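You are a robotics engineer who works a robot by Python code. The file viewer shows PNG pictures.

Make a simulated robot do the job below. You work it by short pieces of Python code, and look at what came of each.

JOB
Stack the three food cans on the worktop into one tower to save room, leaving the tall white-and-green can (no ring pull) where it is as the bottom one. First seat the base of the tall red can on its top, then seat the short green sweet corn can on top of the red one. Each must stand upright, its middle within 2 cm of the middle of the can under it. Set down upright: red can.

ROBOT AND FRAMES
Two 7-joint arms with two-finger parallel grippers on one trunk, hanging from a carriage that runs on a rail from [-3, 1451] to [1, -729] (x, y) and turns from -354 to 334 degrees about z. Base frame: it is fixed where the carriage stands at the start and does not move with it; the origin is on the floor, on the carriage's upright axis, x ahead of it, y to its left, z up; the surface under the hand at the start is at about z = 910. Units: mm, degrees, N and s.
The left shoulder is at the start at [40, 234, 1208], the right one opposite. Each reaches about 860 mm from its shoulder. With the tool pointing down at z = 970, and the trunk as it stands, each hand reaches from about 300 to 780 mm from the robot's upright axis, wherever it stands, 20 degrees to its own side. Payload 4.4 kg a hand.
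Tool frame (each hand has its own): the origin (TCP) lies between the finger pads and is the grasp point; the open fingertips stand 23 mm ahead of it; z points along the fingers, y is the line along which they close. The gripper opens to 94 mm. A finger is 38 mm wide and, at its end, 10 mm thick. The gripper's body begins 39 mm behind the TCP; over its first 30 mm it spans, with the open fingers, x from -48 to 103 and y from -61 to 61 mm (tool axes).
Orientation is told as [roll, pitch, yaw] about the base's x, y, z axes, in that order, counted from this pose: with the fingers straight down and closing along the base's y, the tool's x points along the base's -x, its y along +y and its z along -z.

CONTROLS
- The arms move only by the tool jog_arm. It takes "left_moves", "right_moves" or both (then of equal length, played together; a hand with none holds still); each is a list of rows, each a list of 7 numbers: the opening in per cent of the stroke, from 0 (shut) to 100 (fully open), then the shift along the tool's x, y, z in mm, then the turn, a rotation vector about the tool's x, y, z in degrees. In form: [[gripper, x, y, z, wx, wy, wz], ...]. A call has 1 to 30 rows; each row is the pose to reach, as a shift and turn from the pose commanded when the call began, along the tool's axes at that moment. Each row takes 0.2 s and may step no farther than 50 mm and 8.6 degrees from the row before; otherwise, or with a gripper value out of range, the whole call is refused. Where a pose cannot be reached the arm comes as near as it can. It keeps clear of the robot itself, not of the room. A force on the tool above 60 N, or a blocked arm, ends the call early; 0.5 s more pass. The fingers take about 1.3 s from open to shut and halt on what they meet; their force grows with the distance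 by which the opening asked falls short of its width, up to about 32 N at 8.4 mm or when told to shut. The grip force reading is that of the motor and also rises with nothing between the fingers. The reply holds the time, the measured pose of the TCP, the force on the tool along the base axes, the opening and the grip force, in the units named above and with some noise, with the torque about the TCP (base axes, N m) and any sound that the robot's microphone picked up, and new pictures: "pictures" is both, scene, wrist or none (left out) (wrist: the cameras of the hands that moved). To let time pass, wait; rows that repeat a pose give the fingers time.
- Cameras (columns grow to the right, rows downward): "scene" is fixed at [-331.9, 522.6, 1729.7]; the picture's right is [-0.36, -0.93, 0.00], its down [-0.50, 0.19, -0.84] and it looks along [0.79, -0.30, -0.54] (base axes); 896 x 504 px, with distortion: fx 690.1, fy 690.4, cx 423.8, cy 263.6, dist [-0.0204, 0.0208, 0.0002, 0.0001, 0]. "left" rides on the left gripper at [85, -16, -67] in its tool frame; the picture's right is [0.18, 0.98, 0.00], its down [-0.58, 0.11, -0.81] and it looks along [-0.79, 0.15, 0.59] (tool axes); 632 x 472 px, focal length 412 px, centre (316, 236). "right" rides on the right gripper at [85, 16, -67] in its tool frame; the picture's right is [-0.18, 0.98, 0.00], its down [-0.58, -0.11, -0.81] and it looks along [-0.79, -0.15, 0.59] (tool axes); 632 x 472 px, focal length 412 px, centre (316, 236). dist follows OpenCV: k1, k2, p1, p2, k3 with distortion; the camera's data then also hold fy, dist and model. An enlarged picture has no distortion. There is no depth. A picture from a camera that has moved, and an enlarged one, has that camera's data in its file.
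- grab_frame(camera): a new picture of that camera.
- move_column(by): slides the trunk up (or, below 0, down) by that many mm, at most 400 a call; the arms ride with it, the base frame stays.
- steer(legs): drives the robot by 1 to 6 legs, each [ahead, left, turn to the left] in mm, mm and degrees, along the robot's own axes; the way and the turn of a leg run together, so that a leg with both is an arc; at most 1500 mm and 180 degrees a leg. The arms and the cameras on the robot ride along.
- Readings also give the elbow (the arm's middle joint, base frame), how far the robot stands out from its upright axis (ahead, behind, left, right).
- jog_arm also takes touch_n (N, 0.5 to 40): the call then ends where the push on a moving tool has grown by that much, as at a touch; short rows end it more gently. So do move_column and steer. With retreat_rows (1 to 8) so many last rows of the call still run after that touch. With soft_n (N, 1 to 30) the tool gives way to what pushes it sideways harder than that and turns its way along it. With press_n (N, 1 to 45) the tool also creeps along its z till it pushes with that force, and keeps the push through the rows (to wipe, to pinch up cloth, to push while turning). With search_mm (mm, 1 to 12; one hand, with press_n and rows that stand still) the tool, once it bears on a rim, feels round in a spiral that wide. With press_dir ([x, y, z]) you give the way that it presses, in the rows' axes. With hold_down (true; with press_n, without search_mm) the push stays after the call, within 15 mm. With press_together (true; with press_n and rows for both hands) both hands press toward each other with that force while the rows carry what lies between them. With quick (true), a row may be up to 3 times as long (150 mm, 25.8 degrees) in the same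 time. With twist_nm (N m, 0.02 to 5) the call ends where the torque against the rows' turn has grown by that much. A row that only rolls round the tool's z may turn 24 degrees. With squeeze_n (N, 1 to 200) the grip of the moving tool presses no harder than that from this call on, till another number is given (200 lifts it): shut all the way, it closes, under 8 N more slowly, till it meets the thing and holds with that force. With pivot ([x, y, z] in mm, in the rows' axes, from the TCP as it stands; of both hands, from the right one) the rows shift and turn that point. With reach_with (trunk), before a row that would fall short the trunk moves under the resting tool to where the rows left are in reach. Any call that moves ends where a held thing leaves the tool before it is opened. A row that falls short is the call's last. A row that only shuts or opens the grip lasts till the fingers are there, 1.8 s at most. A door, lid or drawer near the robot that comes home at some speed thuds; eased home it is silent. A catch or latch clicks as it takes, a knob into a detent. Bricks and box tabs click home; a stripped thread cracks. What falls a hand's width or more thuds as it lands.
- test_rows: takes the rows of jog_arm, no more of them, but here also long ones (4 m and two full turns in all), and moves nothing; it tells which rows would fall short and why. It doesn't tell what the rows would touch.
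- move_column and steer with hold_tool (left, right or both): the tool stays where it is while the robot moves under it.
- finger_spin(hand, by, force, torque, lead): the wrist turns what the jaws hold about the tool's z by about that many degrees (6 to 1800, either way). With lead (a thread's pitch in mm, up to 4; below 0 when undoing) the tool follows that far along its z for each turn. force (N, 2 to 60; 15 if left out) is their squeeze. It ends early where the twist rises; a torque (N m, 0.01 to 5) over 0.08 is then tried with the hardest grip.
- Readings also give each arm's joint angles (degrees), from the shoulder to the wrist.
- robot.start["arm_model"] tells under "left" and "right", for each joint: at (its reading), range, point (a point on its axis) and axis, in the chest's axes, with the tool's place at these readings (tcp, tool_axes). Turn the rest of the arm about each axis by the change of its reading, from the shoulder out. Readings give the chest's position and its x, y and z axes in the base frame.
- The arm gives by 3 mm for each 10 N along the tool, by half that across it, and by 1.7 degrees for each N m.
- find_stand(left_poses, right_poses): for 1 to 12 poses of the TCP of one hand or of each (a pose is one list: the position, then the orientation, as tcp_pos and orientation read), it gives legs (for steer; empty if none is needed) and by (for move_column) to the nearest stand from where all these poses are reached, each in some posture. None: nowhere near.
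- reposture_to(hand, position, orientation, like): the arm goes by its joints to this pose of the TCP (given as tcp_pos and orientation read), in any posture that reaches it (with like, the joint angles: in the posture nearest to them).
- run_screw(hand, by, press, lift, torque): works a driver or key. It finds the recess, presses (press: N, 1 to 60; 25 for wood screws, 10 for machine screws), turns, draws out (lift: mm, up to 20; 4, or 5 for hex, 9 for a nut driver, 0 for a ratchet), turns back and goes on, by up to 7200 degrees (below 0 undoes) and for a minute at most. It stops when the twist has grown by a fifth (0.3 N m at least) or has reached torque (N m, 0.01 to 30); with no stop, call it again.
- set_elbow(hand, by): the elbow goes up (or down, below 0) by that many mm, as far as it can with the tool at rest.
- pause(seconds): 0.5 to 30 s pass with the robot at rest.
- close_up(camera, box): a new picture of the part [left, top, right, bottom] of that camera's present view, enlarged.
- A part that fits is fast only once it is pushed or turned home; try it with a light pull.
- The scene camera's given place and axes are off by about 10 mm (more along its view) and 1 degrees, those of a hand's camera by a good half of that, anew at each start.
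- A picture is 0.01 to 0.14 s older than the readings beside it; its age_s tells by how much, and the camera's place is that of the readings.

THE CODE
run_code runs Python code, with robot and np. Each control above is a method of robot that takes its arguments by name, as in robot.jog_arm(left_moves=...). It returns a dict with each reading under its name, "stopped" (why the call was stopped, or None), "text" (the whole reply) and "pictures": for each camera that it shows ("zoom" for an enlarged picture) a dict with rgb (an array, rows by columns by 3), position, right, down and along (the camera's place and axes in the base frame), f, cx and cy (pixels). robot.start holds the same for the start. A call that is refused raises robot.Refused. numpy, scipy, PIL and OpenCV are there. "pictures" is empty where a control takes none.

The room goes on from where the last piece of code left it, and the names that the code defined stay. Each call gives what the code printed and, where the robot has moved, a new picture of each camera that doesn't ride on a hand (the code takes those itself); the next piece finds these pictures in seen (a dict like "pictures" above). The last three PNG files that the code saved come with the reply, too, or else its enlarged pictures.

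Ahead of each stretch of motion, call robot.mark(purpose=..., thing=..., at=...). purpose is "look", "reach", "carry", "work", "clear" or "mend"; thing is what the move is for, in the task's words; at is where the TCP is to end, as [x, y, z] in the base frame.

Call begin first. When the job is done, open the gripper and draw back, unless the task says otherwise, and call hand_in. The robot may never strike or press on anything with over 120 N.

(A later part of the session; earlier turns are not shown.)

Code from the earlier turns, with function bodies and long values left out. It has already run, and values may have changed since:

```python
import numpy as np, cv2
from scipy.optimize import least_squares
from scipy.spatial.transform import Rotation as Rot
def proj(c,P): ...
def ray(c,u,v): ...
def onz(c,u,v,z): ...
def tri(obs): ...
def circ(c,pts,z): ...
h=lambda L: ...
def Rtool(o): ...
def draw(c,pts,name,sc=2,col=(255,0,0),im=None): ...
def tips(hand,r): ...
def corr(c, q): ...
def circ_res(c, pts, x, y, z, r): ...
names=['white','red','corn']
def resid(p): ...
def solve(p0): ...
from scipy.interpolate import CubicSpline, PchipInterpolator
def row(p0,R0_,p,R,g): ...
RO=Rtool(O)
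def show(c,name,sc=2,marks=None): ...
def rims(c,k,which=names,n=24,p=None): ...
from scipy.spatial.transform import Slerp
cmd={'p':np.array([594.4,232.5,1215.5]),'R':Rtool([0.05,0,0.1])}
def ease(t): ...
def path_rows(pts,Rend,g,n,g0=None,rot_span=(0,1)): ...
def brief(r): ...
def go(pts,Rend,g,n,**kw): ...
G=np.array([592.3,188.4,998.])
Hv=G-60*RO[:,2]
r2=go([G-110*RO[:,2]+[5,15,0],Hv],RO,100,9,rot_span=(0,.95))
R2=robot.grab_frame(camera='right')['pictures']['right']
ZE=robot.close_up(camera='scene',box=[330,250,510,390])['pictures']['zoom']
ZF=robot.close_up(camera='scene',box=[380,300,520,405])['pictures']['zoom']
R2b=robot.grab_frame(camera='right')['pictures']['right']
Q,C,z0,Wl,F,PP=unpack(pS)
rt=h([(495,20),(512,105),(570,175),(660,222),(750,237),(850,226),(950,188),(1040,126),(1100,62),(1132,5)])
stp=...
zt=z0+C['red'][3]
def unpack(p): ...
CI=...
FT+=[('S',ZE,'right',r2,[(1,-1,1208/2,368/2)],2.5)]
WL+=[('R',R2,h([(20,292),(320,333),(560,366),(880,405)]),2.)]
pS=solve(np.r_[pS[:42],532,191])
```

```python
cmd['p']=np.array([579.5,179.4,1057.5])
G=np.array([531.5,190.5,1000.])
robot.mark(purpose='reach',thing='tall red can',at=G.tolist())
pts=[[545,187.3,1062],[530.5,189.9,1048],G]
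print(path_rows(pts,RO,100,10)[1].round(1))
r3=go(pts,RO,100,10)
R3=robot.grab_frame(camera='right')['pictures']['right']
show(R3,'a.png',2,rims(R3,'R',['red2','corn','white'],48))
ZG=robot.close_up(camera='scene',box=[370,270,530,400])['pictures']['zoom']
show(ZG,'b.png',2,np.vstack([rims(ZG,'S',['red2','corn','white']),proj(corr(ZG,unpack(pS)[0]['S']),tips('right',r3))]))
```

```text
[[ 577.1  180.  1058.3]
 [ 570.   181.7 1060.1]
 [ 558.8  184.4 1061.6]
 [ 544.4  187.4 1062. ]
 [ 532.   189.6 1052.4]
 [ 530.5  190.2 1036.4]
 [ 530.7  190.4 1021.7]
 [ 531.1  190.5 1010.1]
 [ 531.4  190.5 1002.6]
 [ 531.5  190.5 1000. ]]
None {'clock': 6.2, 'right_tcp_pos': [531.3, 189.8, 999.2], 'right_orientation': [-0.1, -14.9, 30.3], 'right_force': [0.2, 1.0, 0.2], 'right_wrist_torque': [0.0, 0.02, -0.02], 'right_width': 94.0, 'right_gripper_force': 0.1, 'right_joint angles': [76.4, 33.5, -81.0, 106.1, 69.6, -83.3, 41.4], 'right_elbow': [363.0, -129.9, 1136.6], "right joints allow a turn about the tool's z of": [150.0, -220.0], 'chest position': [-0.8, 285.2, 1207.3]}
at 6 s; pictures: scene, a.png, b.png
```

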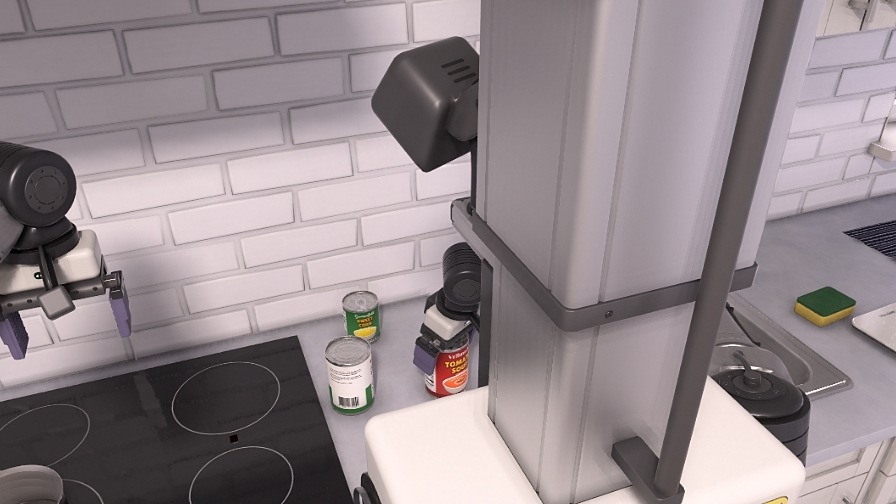

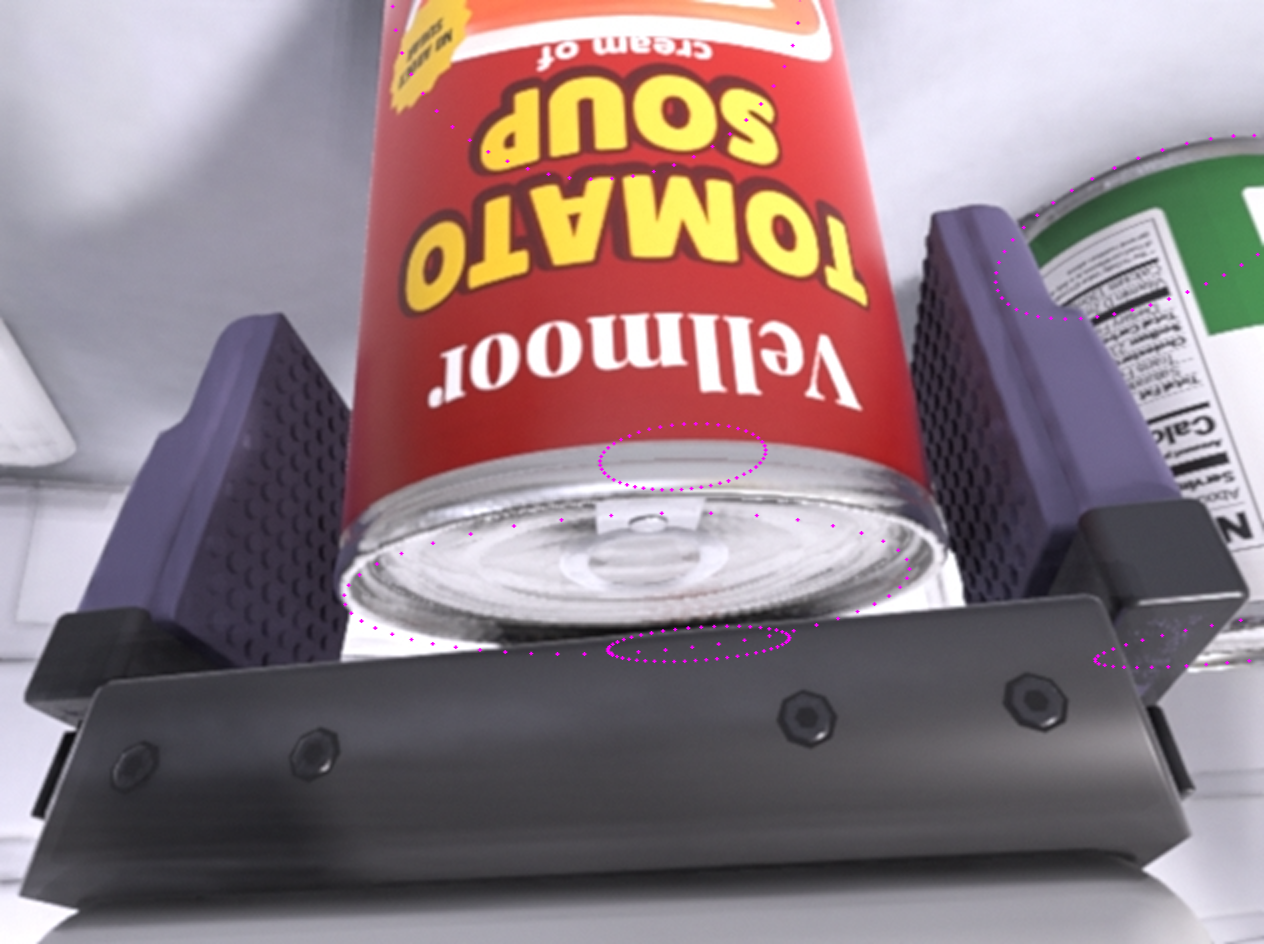

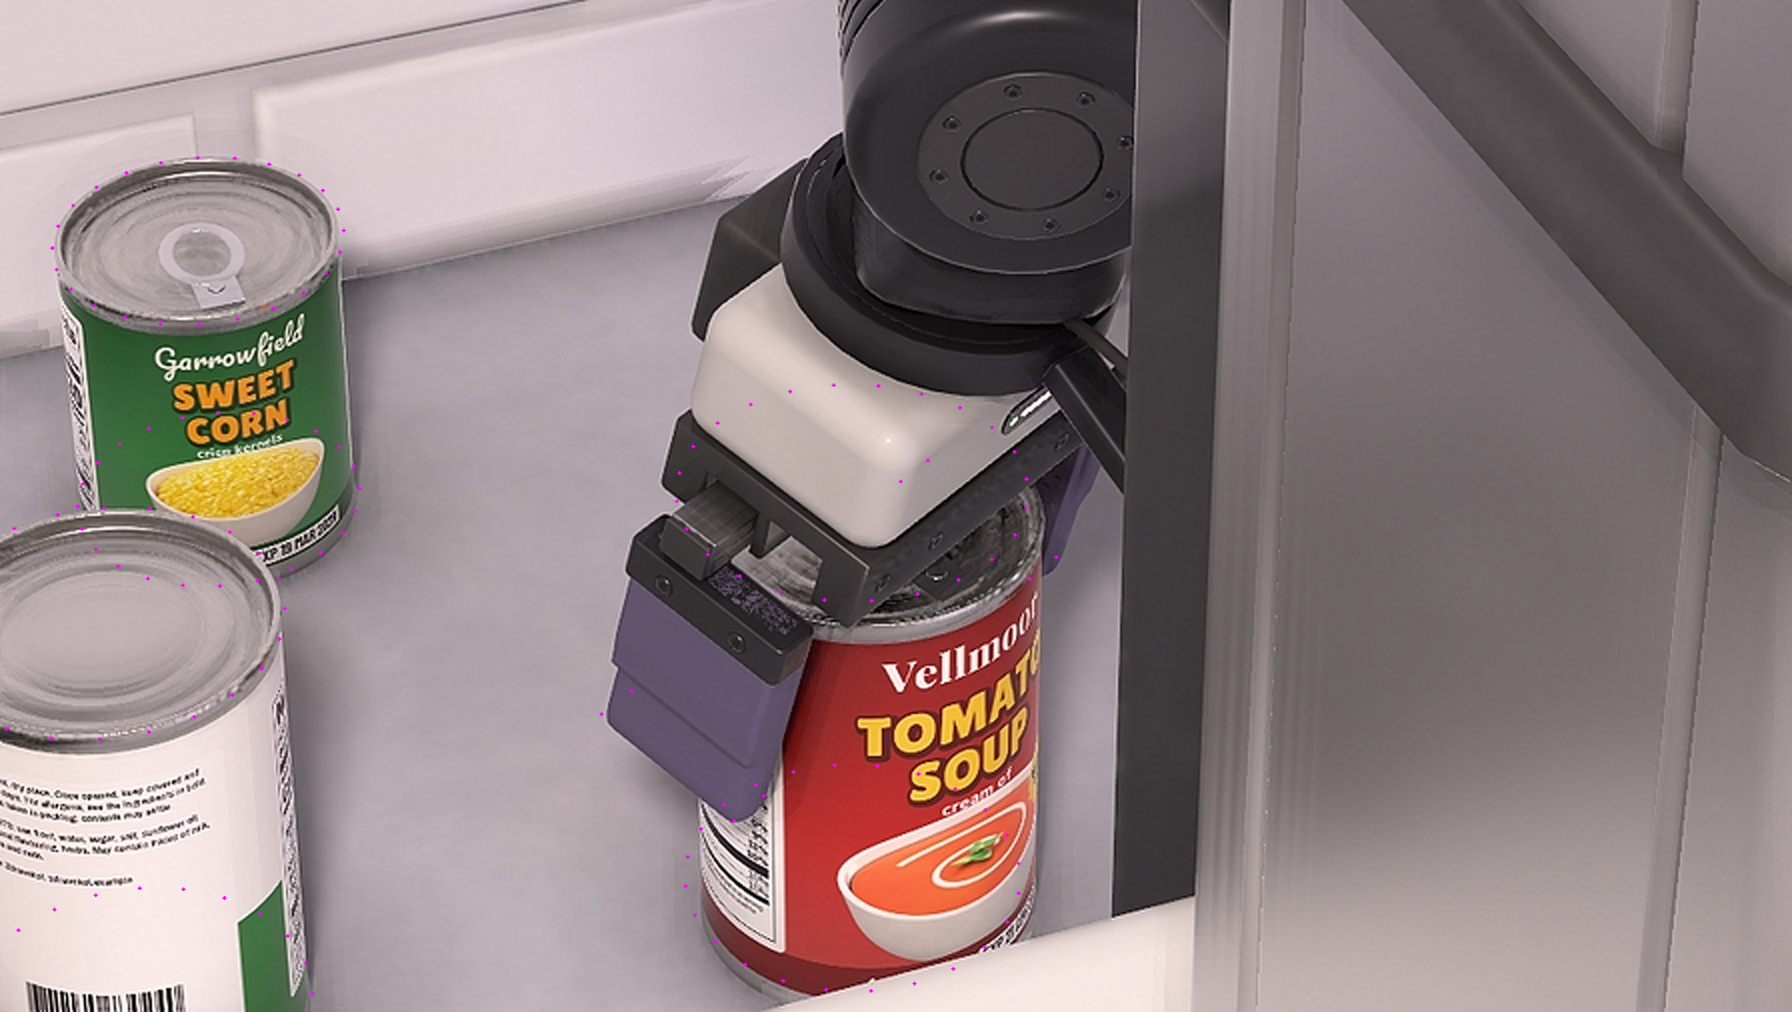

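```python
Q,C,z0,Wl,F,PP=unpack(pS)
R3b=robot.grab_frame(camera='right')['pictures']['right']
print(np.abs(R3b['rgb'].astype(int)-R3['rgb']).mean(),R3b['position'],R3['position'])
r3t=h([(338,590),(375,545),(470,508),(600,490),(720,487),(850,497),(925,520),(951,550),(920,588),(850,616),(380,622),(450,640)])
for zt in (1018,1019.7,1021):
    print(zt,circ(corr(R3,Q['R']),r3t,zt))
f=least_squares(lambda q:circ_res(corr(R3,Q['R']),r3t,q[0],q[1],q[2],37.7),[525,190,1020]);print(f.x,f.fun)
sb=h([(703,925),(735,970),(780,997)]);stp3=h([(815,617),(870,624),(940,614),(1000,588),(1035,555),(1044,520),(1035,492)])
f2=least_squares(lambda q:np.r_[circ_res(corr(ZG,Q['S']),sb,q[0],q[1],z0+1.5,37.3),circ_res(corr(ZG,Q['S']),stp3,q[0],q[1],1019.7,37.7)],[525,190]);print(f2.x,f2.fun)
show(R3b,'a.png',2)
```

```text
5.891904455410141 [ 436.3  153.1 1041.1] [ 436.3  153.1 1041.1]
1018 (array([531.7, 193.1,  41.5]), np.float64(0.83))
1019.7 (array([525.3, 190.6,  39. ]), np.float64(0.78))
1021 (array([520.4, 188.6,  37.1]), np.float64(0.75))
[ 522.29  189.26 1020.47] [-0.22 -0.54  1.64  0.48 -0.55 -0.17 -0.34 -0.18  0.58  0.69 -0.24  0.22]
[523.28 190.4 ] [ 0.56  0.17 -0.06 -1.22 -0.25 -0.44  0.28  1.56  0.56 -1.72]
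at 6 s; pictures: a.png
```

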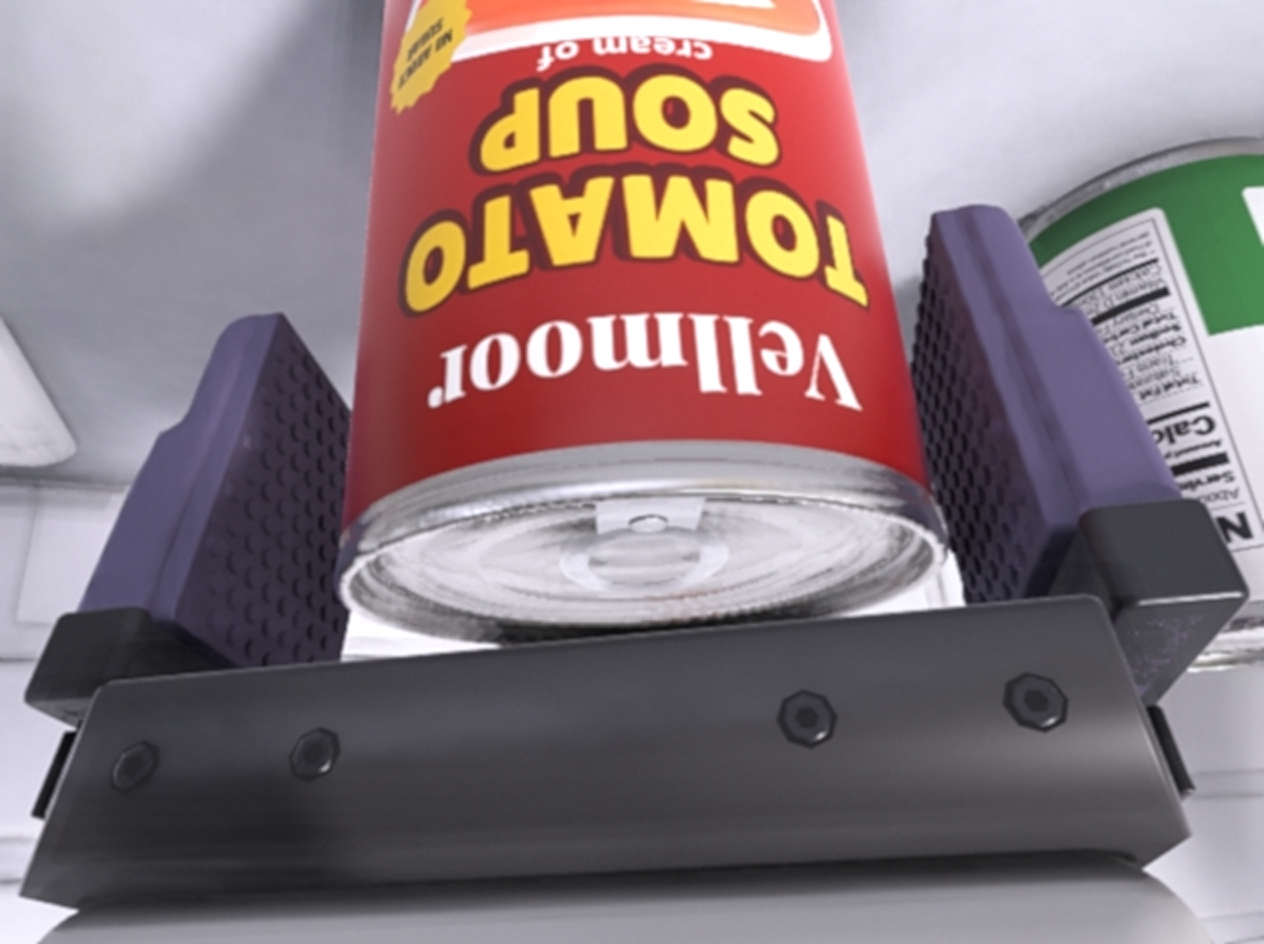

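```python
G=np.array([523.3,190.5,1000.5])
robot.mark(purpose='reach',thing='tall red can',at=G.tolist())
mid=cmd['p']+0.6*(G-cmd['p'])
rows=[row(cmd['p'],cmd['R'],mid,RO,100),row(cmd['p'],cmd['R'],G,RO,92),row(cmd['p'],cmd['R'],G,RO,0)]
r4=robot.jog_arm(right_moves=rows);brief(r4);cmd['p']=G.copy()
R4=robot.grab_frame(camera='right')['pictures']['right']
show(R4,'a.png',2)
ZH=robot.close_up(camera='scene',box=[315,290,505,420])['pictures']['zoom']
show(ZH,'b.png',2,rims(ZH,'S',['corn','white']))
```

```text
None {'clock': 7.9, 'right_tcp_pos': [521.9, 188.8, 998.5], 'right_orientation': [-0.1, -14.9, 30.3], 'right_force': [0.2, 0.0, 0.5], 'right_wrist_torque': [0.0, 0.01, 0.04], 'right_width': 74.2, 'right_gripper_force': 31.3, 'right_joint angles': [76.2, 34.1, -81.0, 107.9, 69.4, -83.6, 42.6], 'right_elbow': [361.3, -132.8, 1135.5], "right joints allow a turn about the tool's z of": [150.0, -220.0], 'chest position': [-0.7, 285.2, 1207.3]}
at 8 s; pictures: scene, a.png, b.png
```

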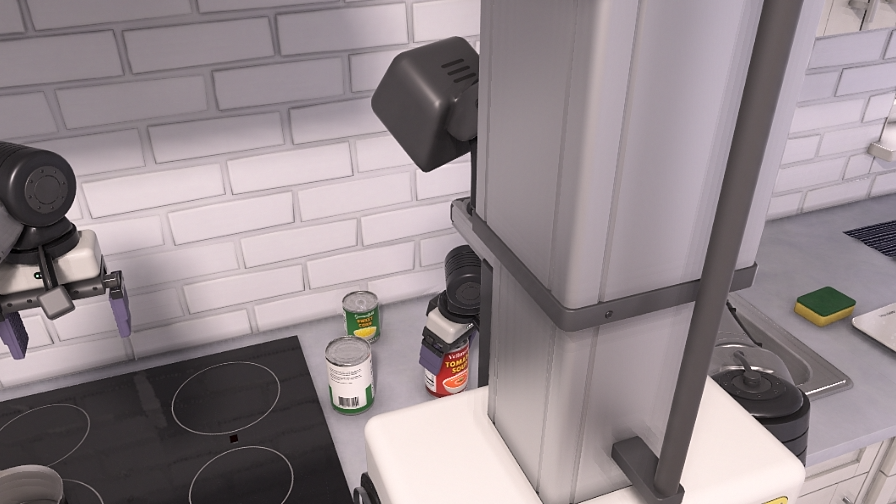

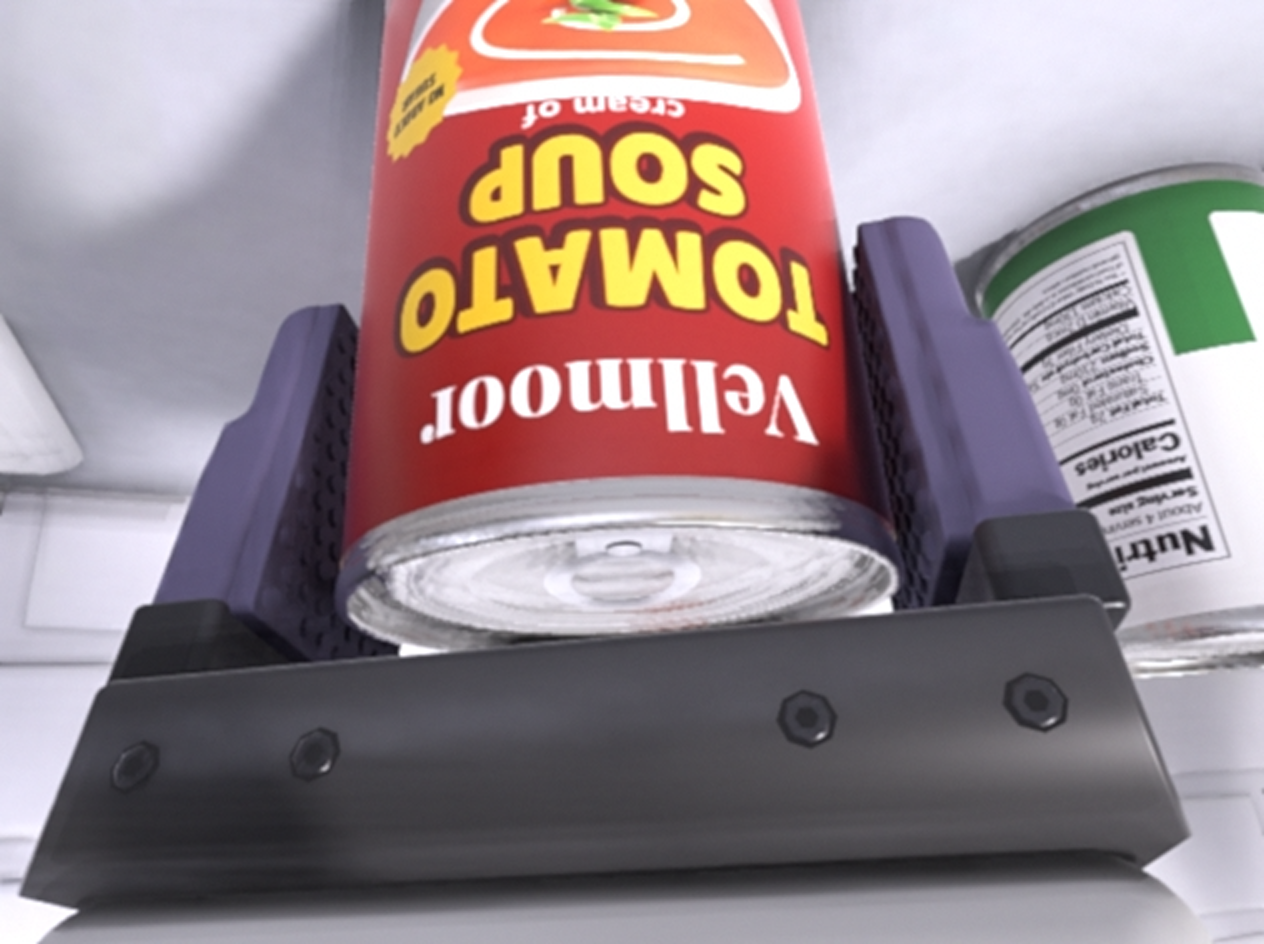

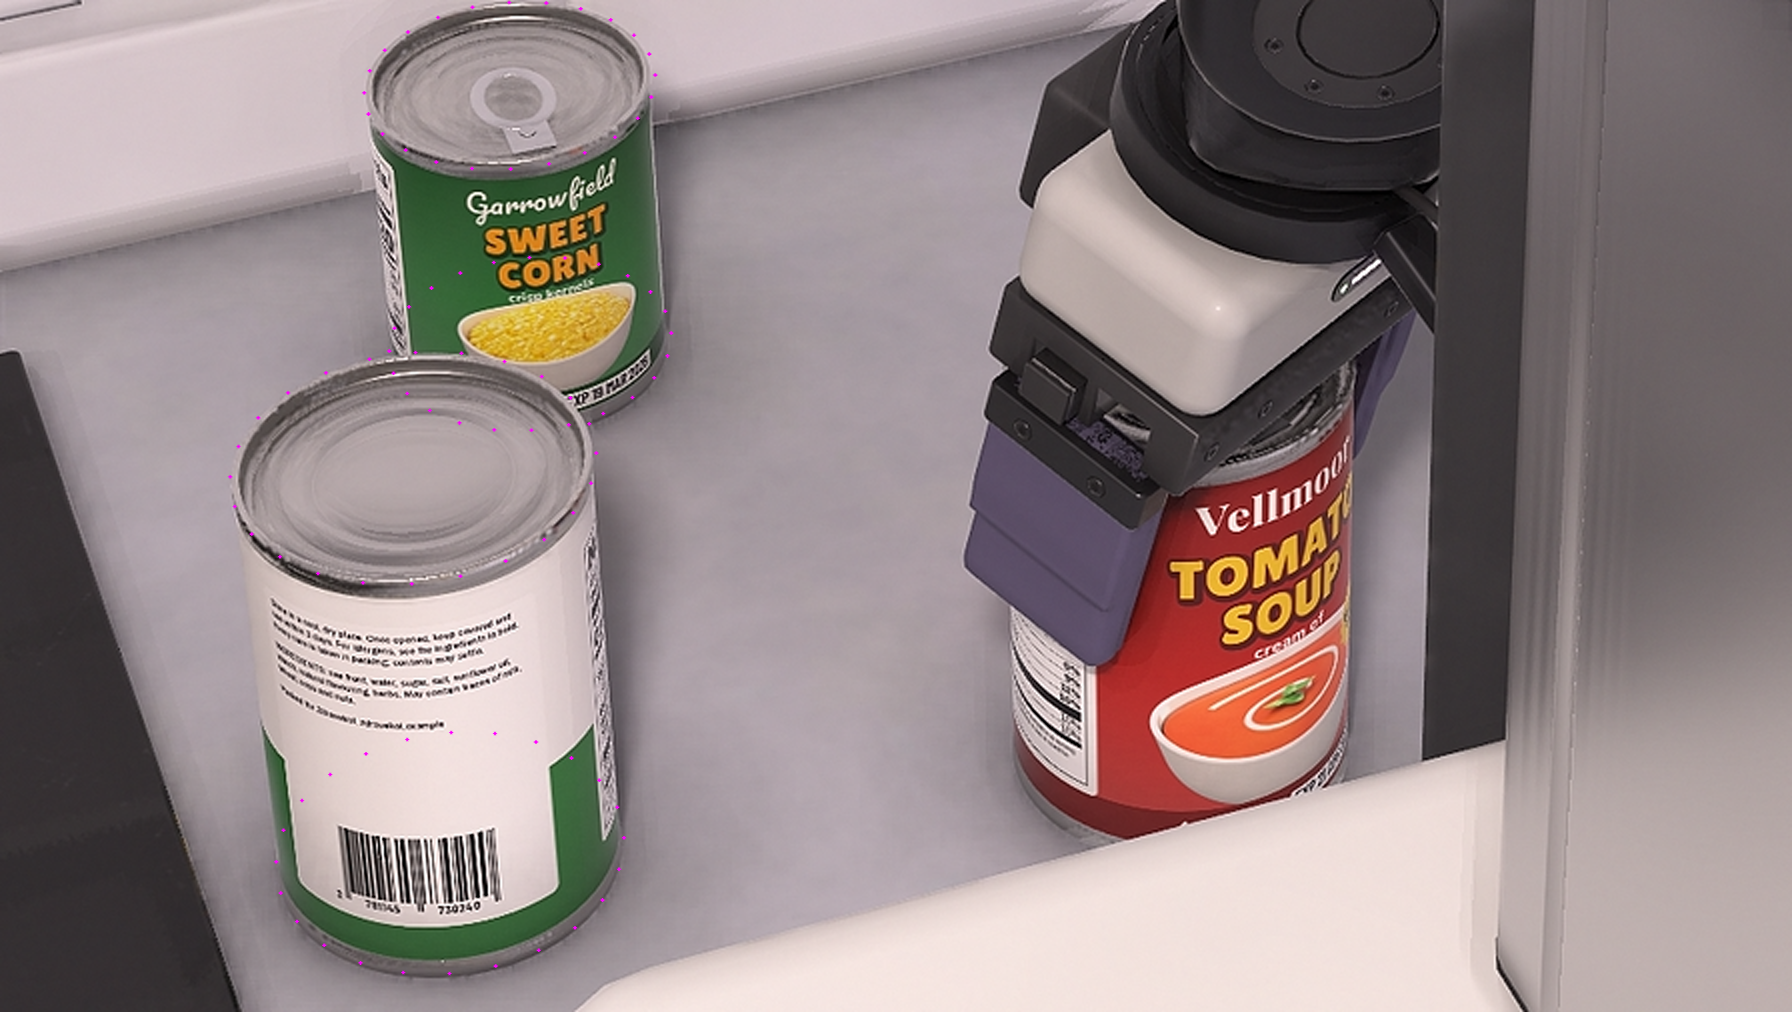

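```python
T=np.array([547.0,352.4,1124.])
robot.mark(purpose='carry',thing='tall red can',at=[547,352,1108])
pts=[[523.6,191.5,1045],[529,232,1120],[538,295,1141],T]
print(path_rows(pts,RO,0,14)[1].round(1))
r5=go(pts,RO,0,14)
R5=robot.grab_frame(camera='right')['pictures']['right']
show(R5,'a.png',2)
ZI=robot.close_up(camera='scene',box=[275,240,425,420])['pictures']['zoom']
show(ZI,'b.png',2,rims(ZI,'S',['white']))
ZJ=robot.close_up(camera='scene',box=[275,300,425,385])['pictures']['zoom']
show(ZJ,'c.png',2)
```

```text
[[ 523.3  190.5 1003.8]
 [ 523.3  190.6 1013.4]
 [ 523.4  190.9 1029. ]
 [ 523.7  191.9 1049.7]
 [ 524.6  198.4 1073.4]
 [ 526.3  211.5 1097.7]
 [ 528.8  230.8 1119.1]
 [ 532.4  256.2 1132.5]
 [ 536.2  282.5 1139.9]
 [ 539.8  306.9 1140.3]
 [ 542.9  326.8 1135.8]
 [ 545.2  341.1 1130. ]
 [ 546.5  349.6 1125.6]
 [ 547.   352.4 1124. ]]
None {'clock': 11.2, 'right_tcp_pos': [545.3, 352.3, 1122.7], 'right_orientation': [-0.1, -14.9, 30.2], 'right_force': [0.1, 0.7, -4.4], 'right_wrist_torque': [-0.01, 0.02, -0.01], 'right_width': 74.2, 'right_gripper_force': 31.9, 'right_joint angles': [89.8, 8.7, -77.7, 87.2, 78.0, -92.3, 46.9], 'right_elbow': [412.0, 25.9, 1214.1], "right joints allow a turn about the tool's z of": [130.0, -220.0], 'chest position': [0.5, 286.4, 1206.4]}
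at 11 s; pictures: scene, a.png, b.png, c.png
```

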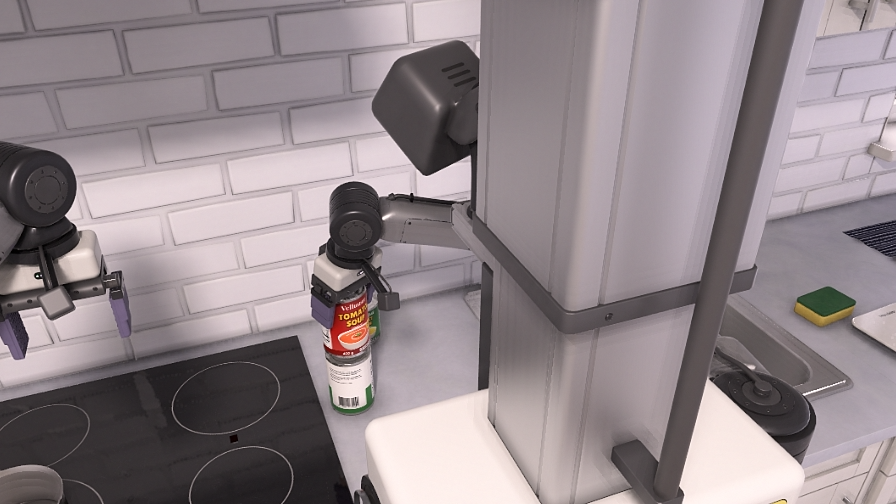

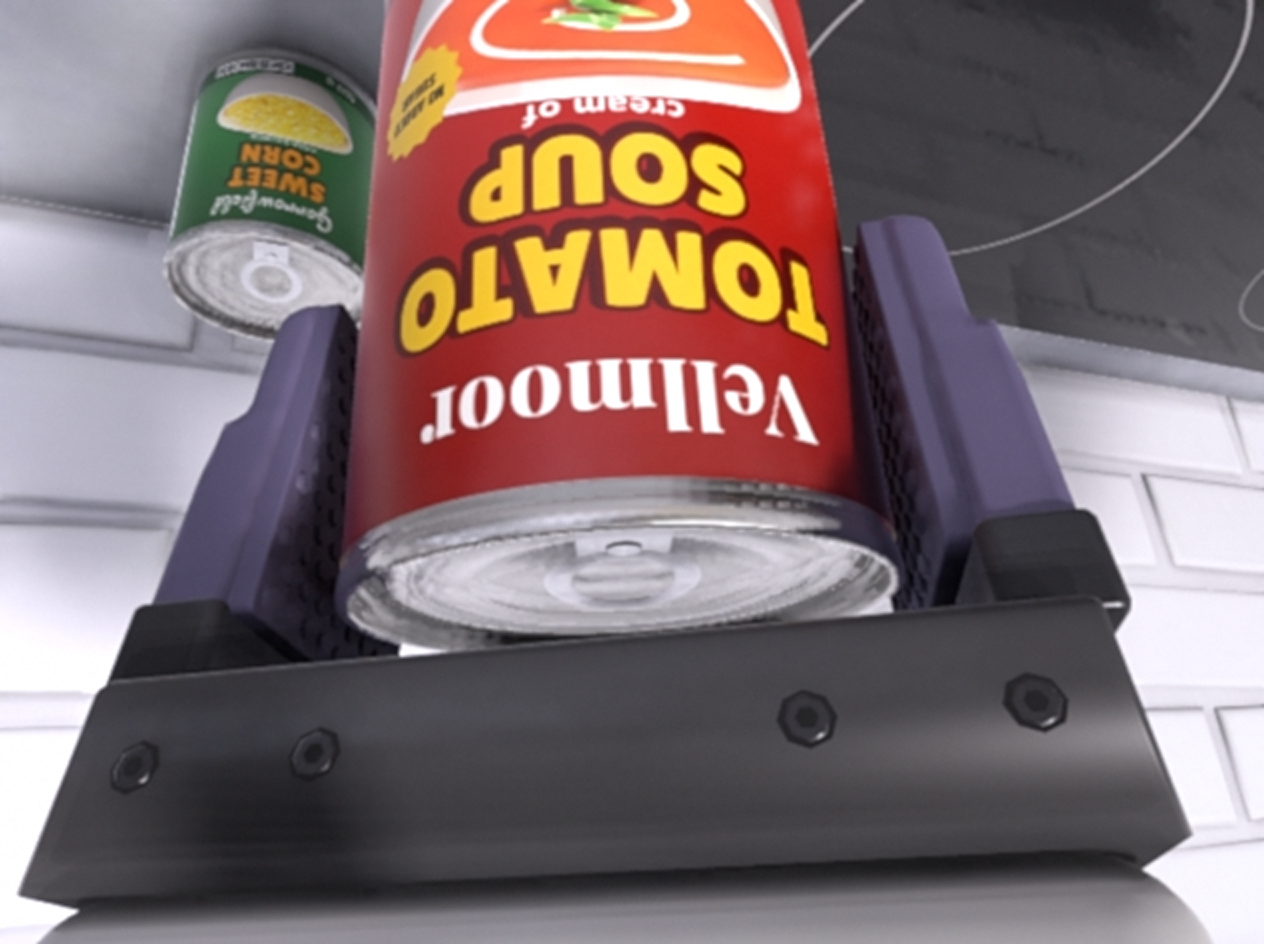

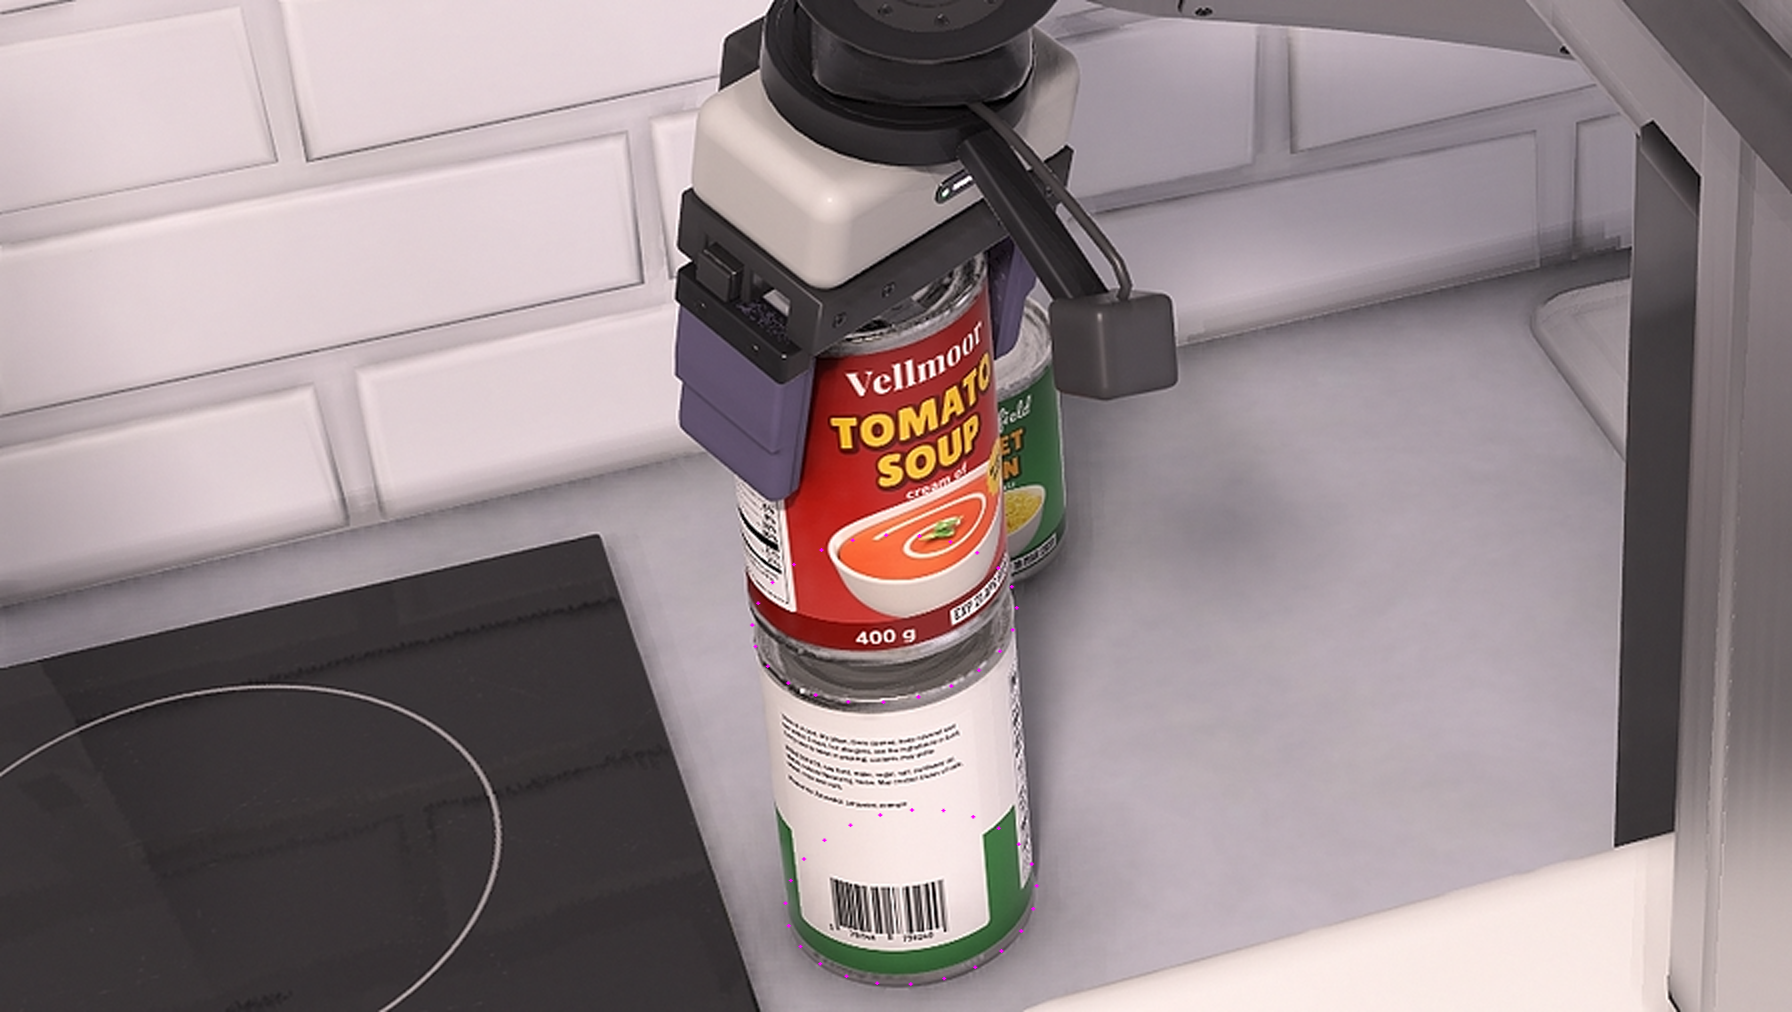

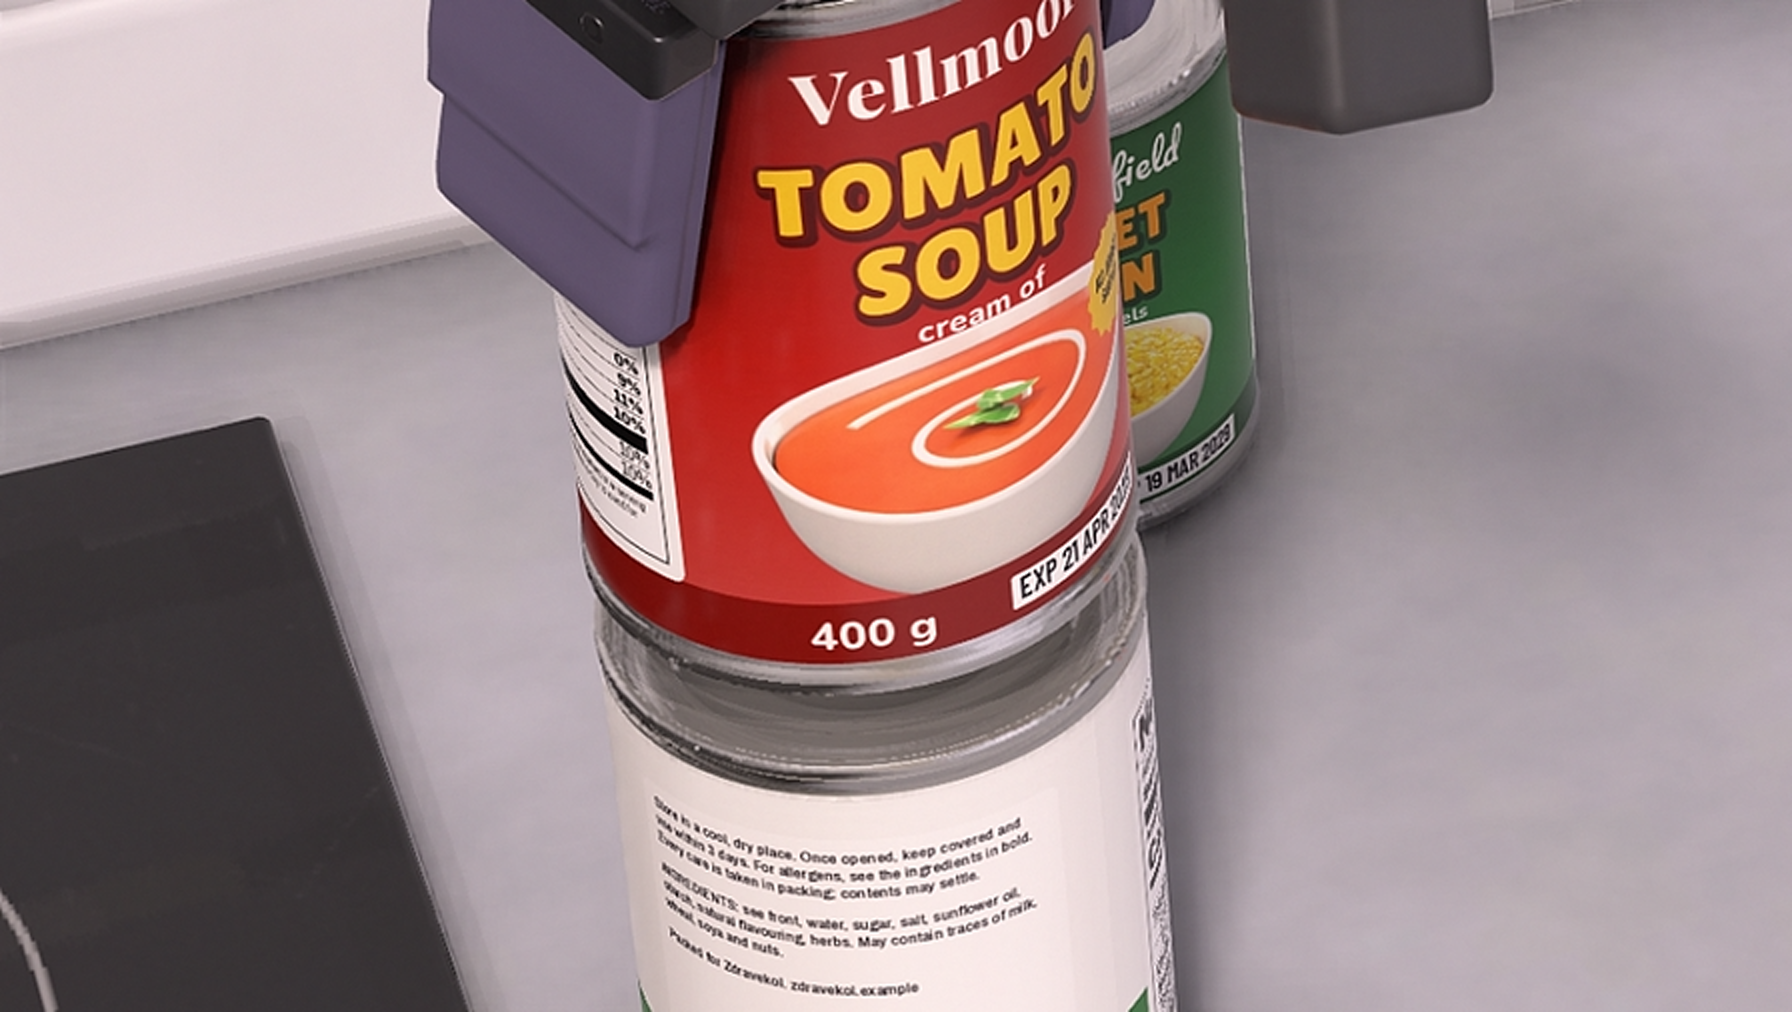

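```python
cs=corr(ZJ,Q['S'])
rb=h([(584,560),(605,610),(660,652),(740,684),(830,695),(920,688),(1010,660),(1085,610),(1128,555),(1138,515)])
wt=h([(595,625),(610,680),(670,735),(750,768),(840,778),(940,766),(1040,730),(1110,675),(1146,590)])
zb=z0+1.5+(r5['right_tcp_pos'][2]-r4['right_tcp_pos'][2])
print(zb,circ(cs,rb,zb),circ(cs,rb,zb-1.5),circ(cs,wt,z0+C['white'][3]),C['white'])
for zz in (zb,zb-1.5):
    print(least_squares(lambda q:circ_res(cs,rb,q[0],q[1],zz,37.5),[547,352]).x)
print(least_squares(lambda q:circ_res(cs,wt,q[0],q[1],z0+110,37.8),[547,352]).x)
# can's top in the hand camera
r5t=h([(345,605),(385,565),(470,537),(600,522),(720,523),(820,537),(880,560),(899,582),(870,608),(380,637),(430,650)])
f=least_squares(lambda q:circ_res(corr(R5,Q['R']),r5t,q[0],q[1],q[2],37.7),[545,352,1144]);print(f.x,f.x-r5['right_tcp_pos'],np.abs(f.fun).max())
```

```text
1034.348422800566 (array([544.5, 353.4,  37.7]), np.float64(0.41)) (array([546.3, 353. ,  37.7]), np.float64(0.41)) (array([546.3, 352.9,  37.7]), np.float64(0.21)) [547.57 352.56  38.2  110.01]
[544.28 353.5 ]
[546.04 353.17]
[546.46 352.84]
[ 548.39  354.08 1144.19] [ 3.09  1.78 21.49] 2.4350919106003945
at 11 s; pictures: none, as the robot has not moved
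```

```python
robot.mark(purpose='carry',thing='tall red can',at=[546.5,352.2,1108])
zs=[1121,1117,1114,1112,1110.7,1109.5,1108.3,1107.1,1105.9,1104.7,1103.5]
rows=[row(cmd['p'],cmd['R'],[547+0.9*min(1,(i+1)/3),352.4-0.2*min(1,(i+1)/3),z],RO,0) for i,z in enumerate(zs)]
r6=robot.jog_arm(right_moves=rows,touch_n=3);brief(r6)
ZK=robot.close_up(camera='scene',box=[275,300,425,385])['pictures']['zoom']
show(ZK,'c.png',2)
R6=robot.grab_frame(camera='right')['pictures']['right']
show(R6,'a.png',2)
```

```text
stopped in row 8 (right hand): the force on the tool changed by as much as was asked; the commanded pose now lies on the row's line, as far along as the tool got {'clock': 13.3, 'right_tcp_pos': [547.9, 352.8, 1109.2], 'right_orientation': [-0.1, -14.9, 30.3], 'right_force': [0.2, 0.7, -2.6], 'right_wrist_torque': [0.02, 0.0, 0.01], 'right_width': 74.2, 'right_gripper_force': 32.0, 'right_joint angles': [88.6, 8.7, -78.3, 87.1, 76.9, -91.3, 46.7], 'right_elbow': [414.8, 23.3, 1201.6], "right joints allow a turn about the tool's z of": [130.0, -220.0], 'chest position': [0.5, 286.3, 1206.3]}
["stopped in row 8 (right hand): the force on the tool changed by as much as was asked; the commanded pose now lies on the row's line, as far along as the tool got"]
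at 13 s; pictures: scene, c.png, a.png
```

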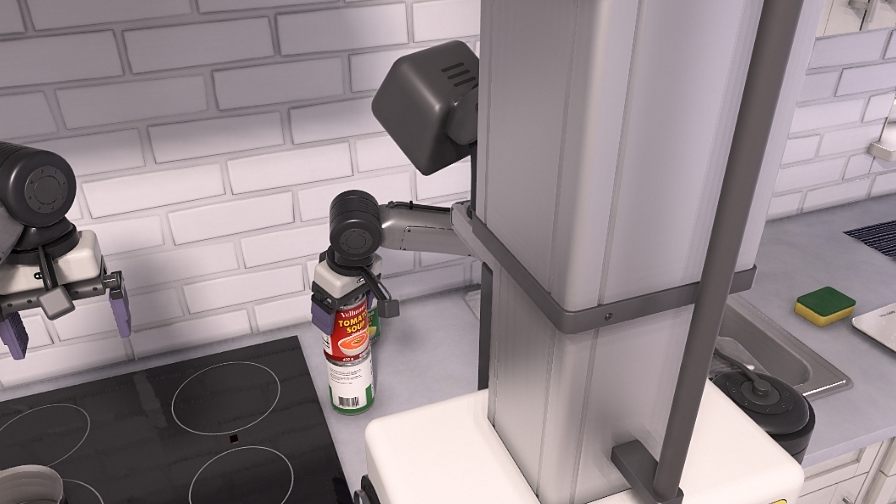

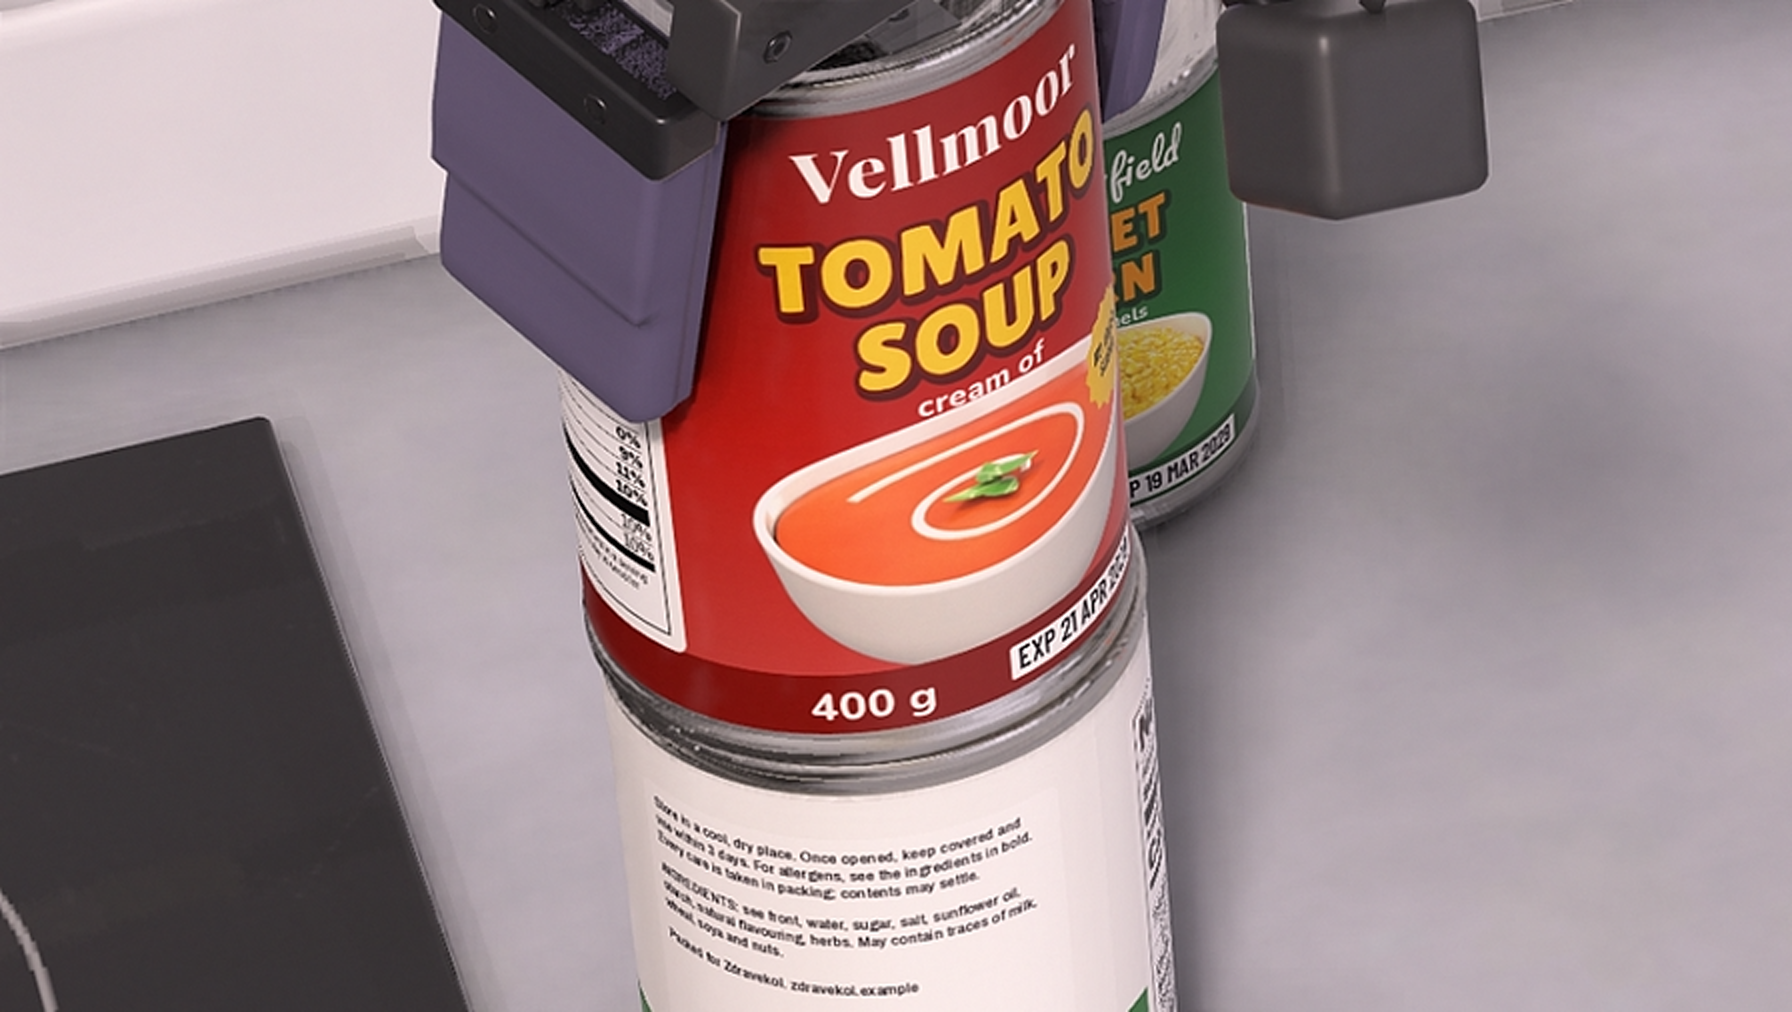

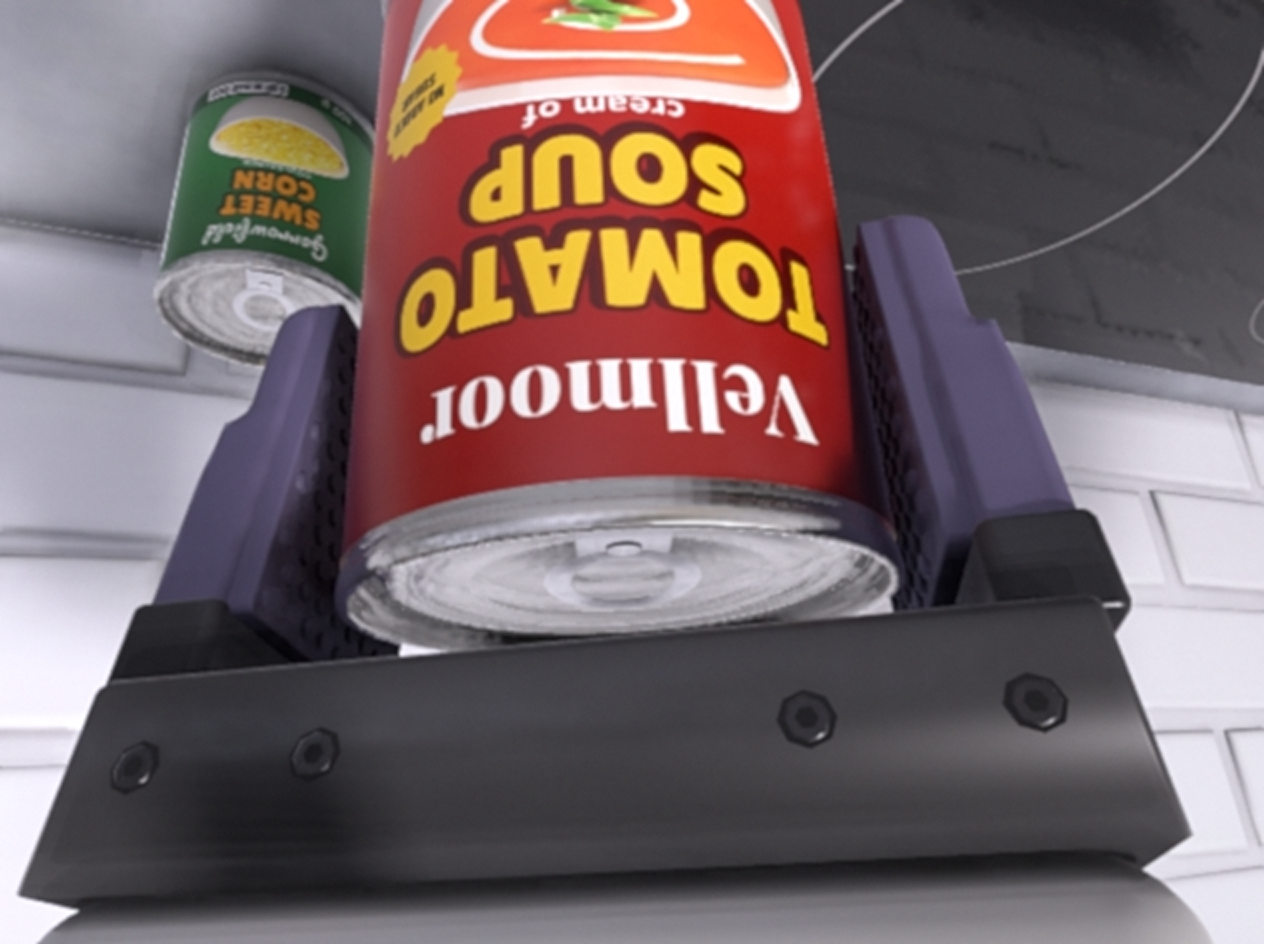

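```python
cmd['p']=np.array([547.9,352.5,1109.6])
robot.mark(purpose='clear',thing='tall red can',at=[547.9,352.5,1109])
p=cmd['p']+[0,0,-0.6]
r7=robot.jog_arm(right_moves=[row(cmd['p'],RO,p,RO,0),row(cmd['p'],RO,p,RO,100)]);brief(r7);cmd['p']=p
ZM=robot.close_up(camera='scene',box=[275,300,425,385])['pictures']['zoom']
show(ZM,'c.png',2)
R7=robot.grab_frame(camera='right')['pictures']['right']
show(R7,'a.png',2,rims(R7,'R',['corn'],24))
```

```text
None {'clock': 14.2, 'right_tcp_pos': [547.6, 351.2, 1108.1], 'right_orientation': [-0.1, -14.9, 30.2], 'right_force': [-0.2, -0.4, -0.2], 'right_wrist_torque': [0.0, 0.03, -0.02], 'right_width': 94.0, 'right_gripper_force': 0.0, 'right_joint angles': [88.5, 8.9, -78.2, 87.2, 76.9, -91.3, 46.6], 'right_elbow': [414.4, 25.6, 1202.9], "right joints allow a turn about the tool's z of": [130.0, -220.0], 'chest position': [0.6, 286.3, 1206.4]}
at 14 s; pictures: scene, c.png, a.png
```

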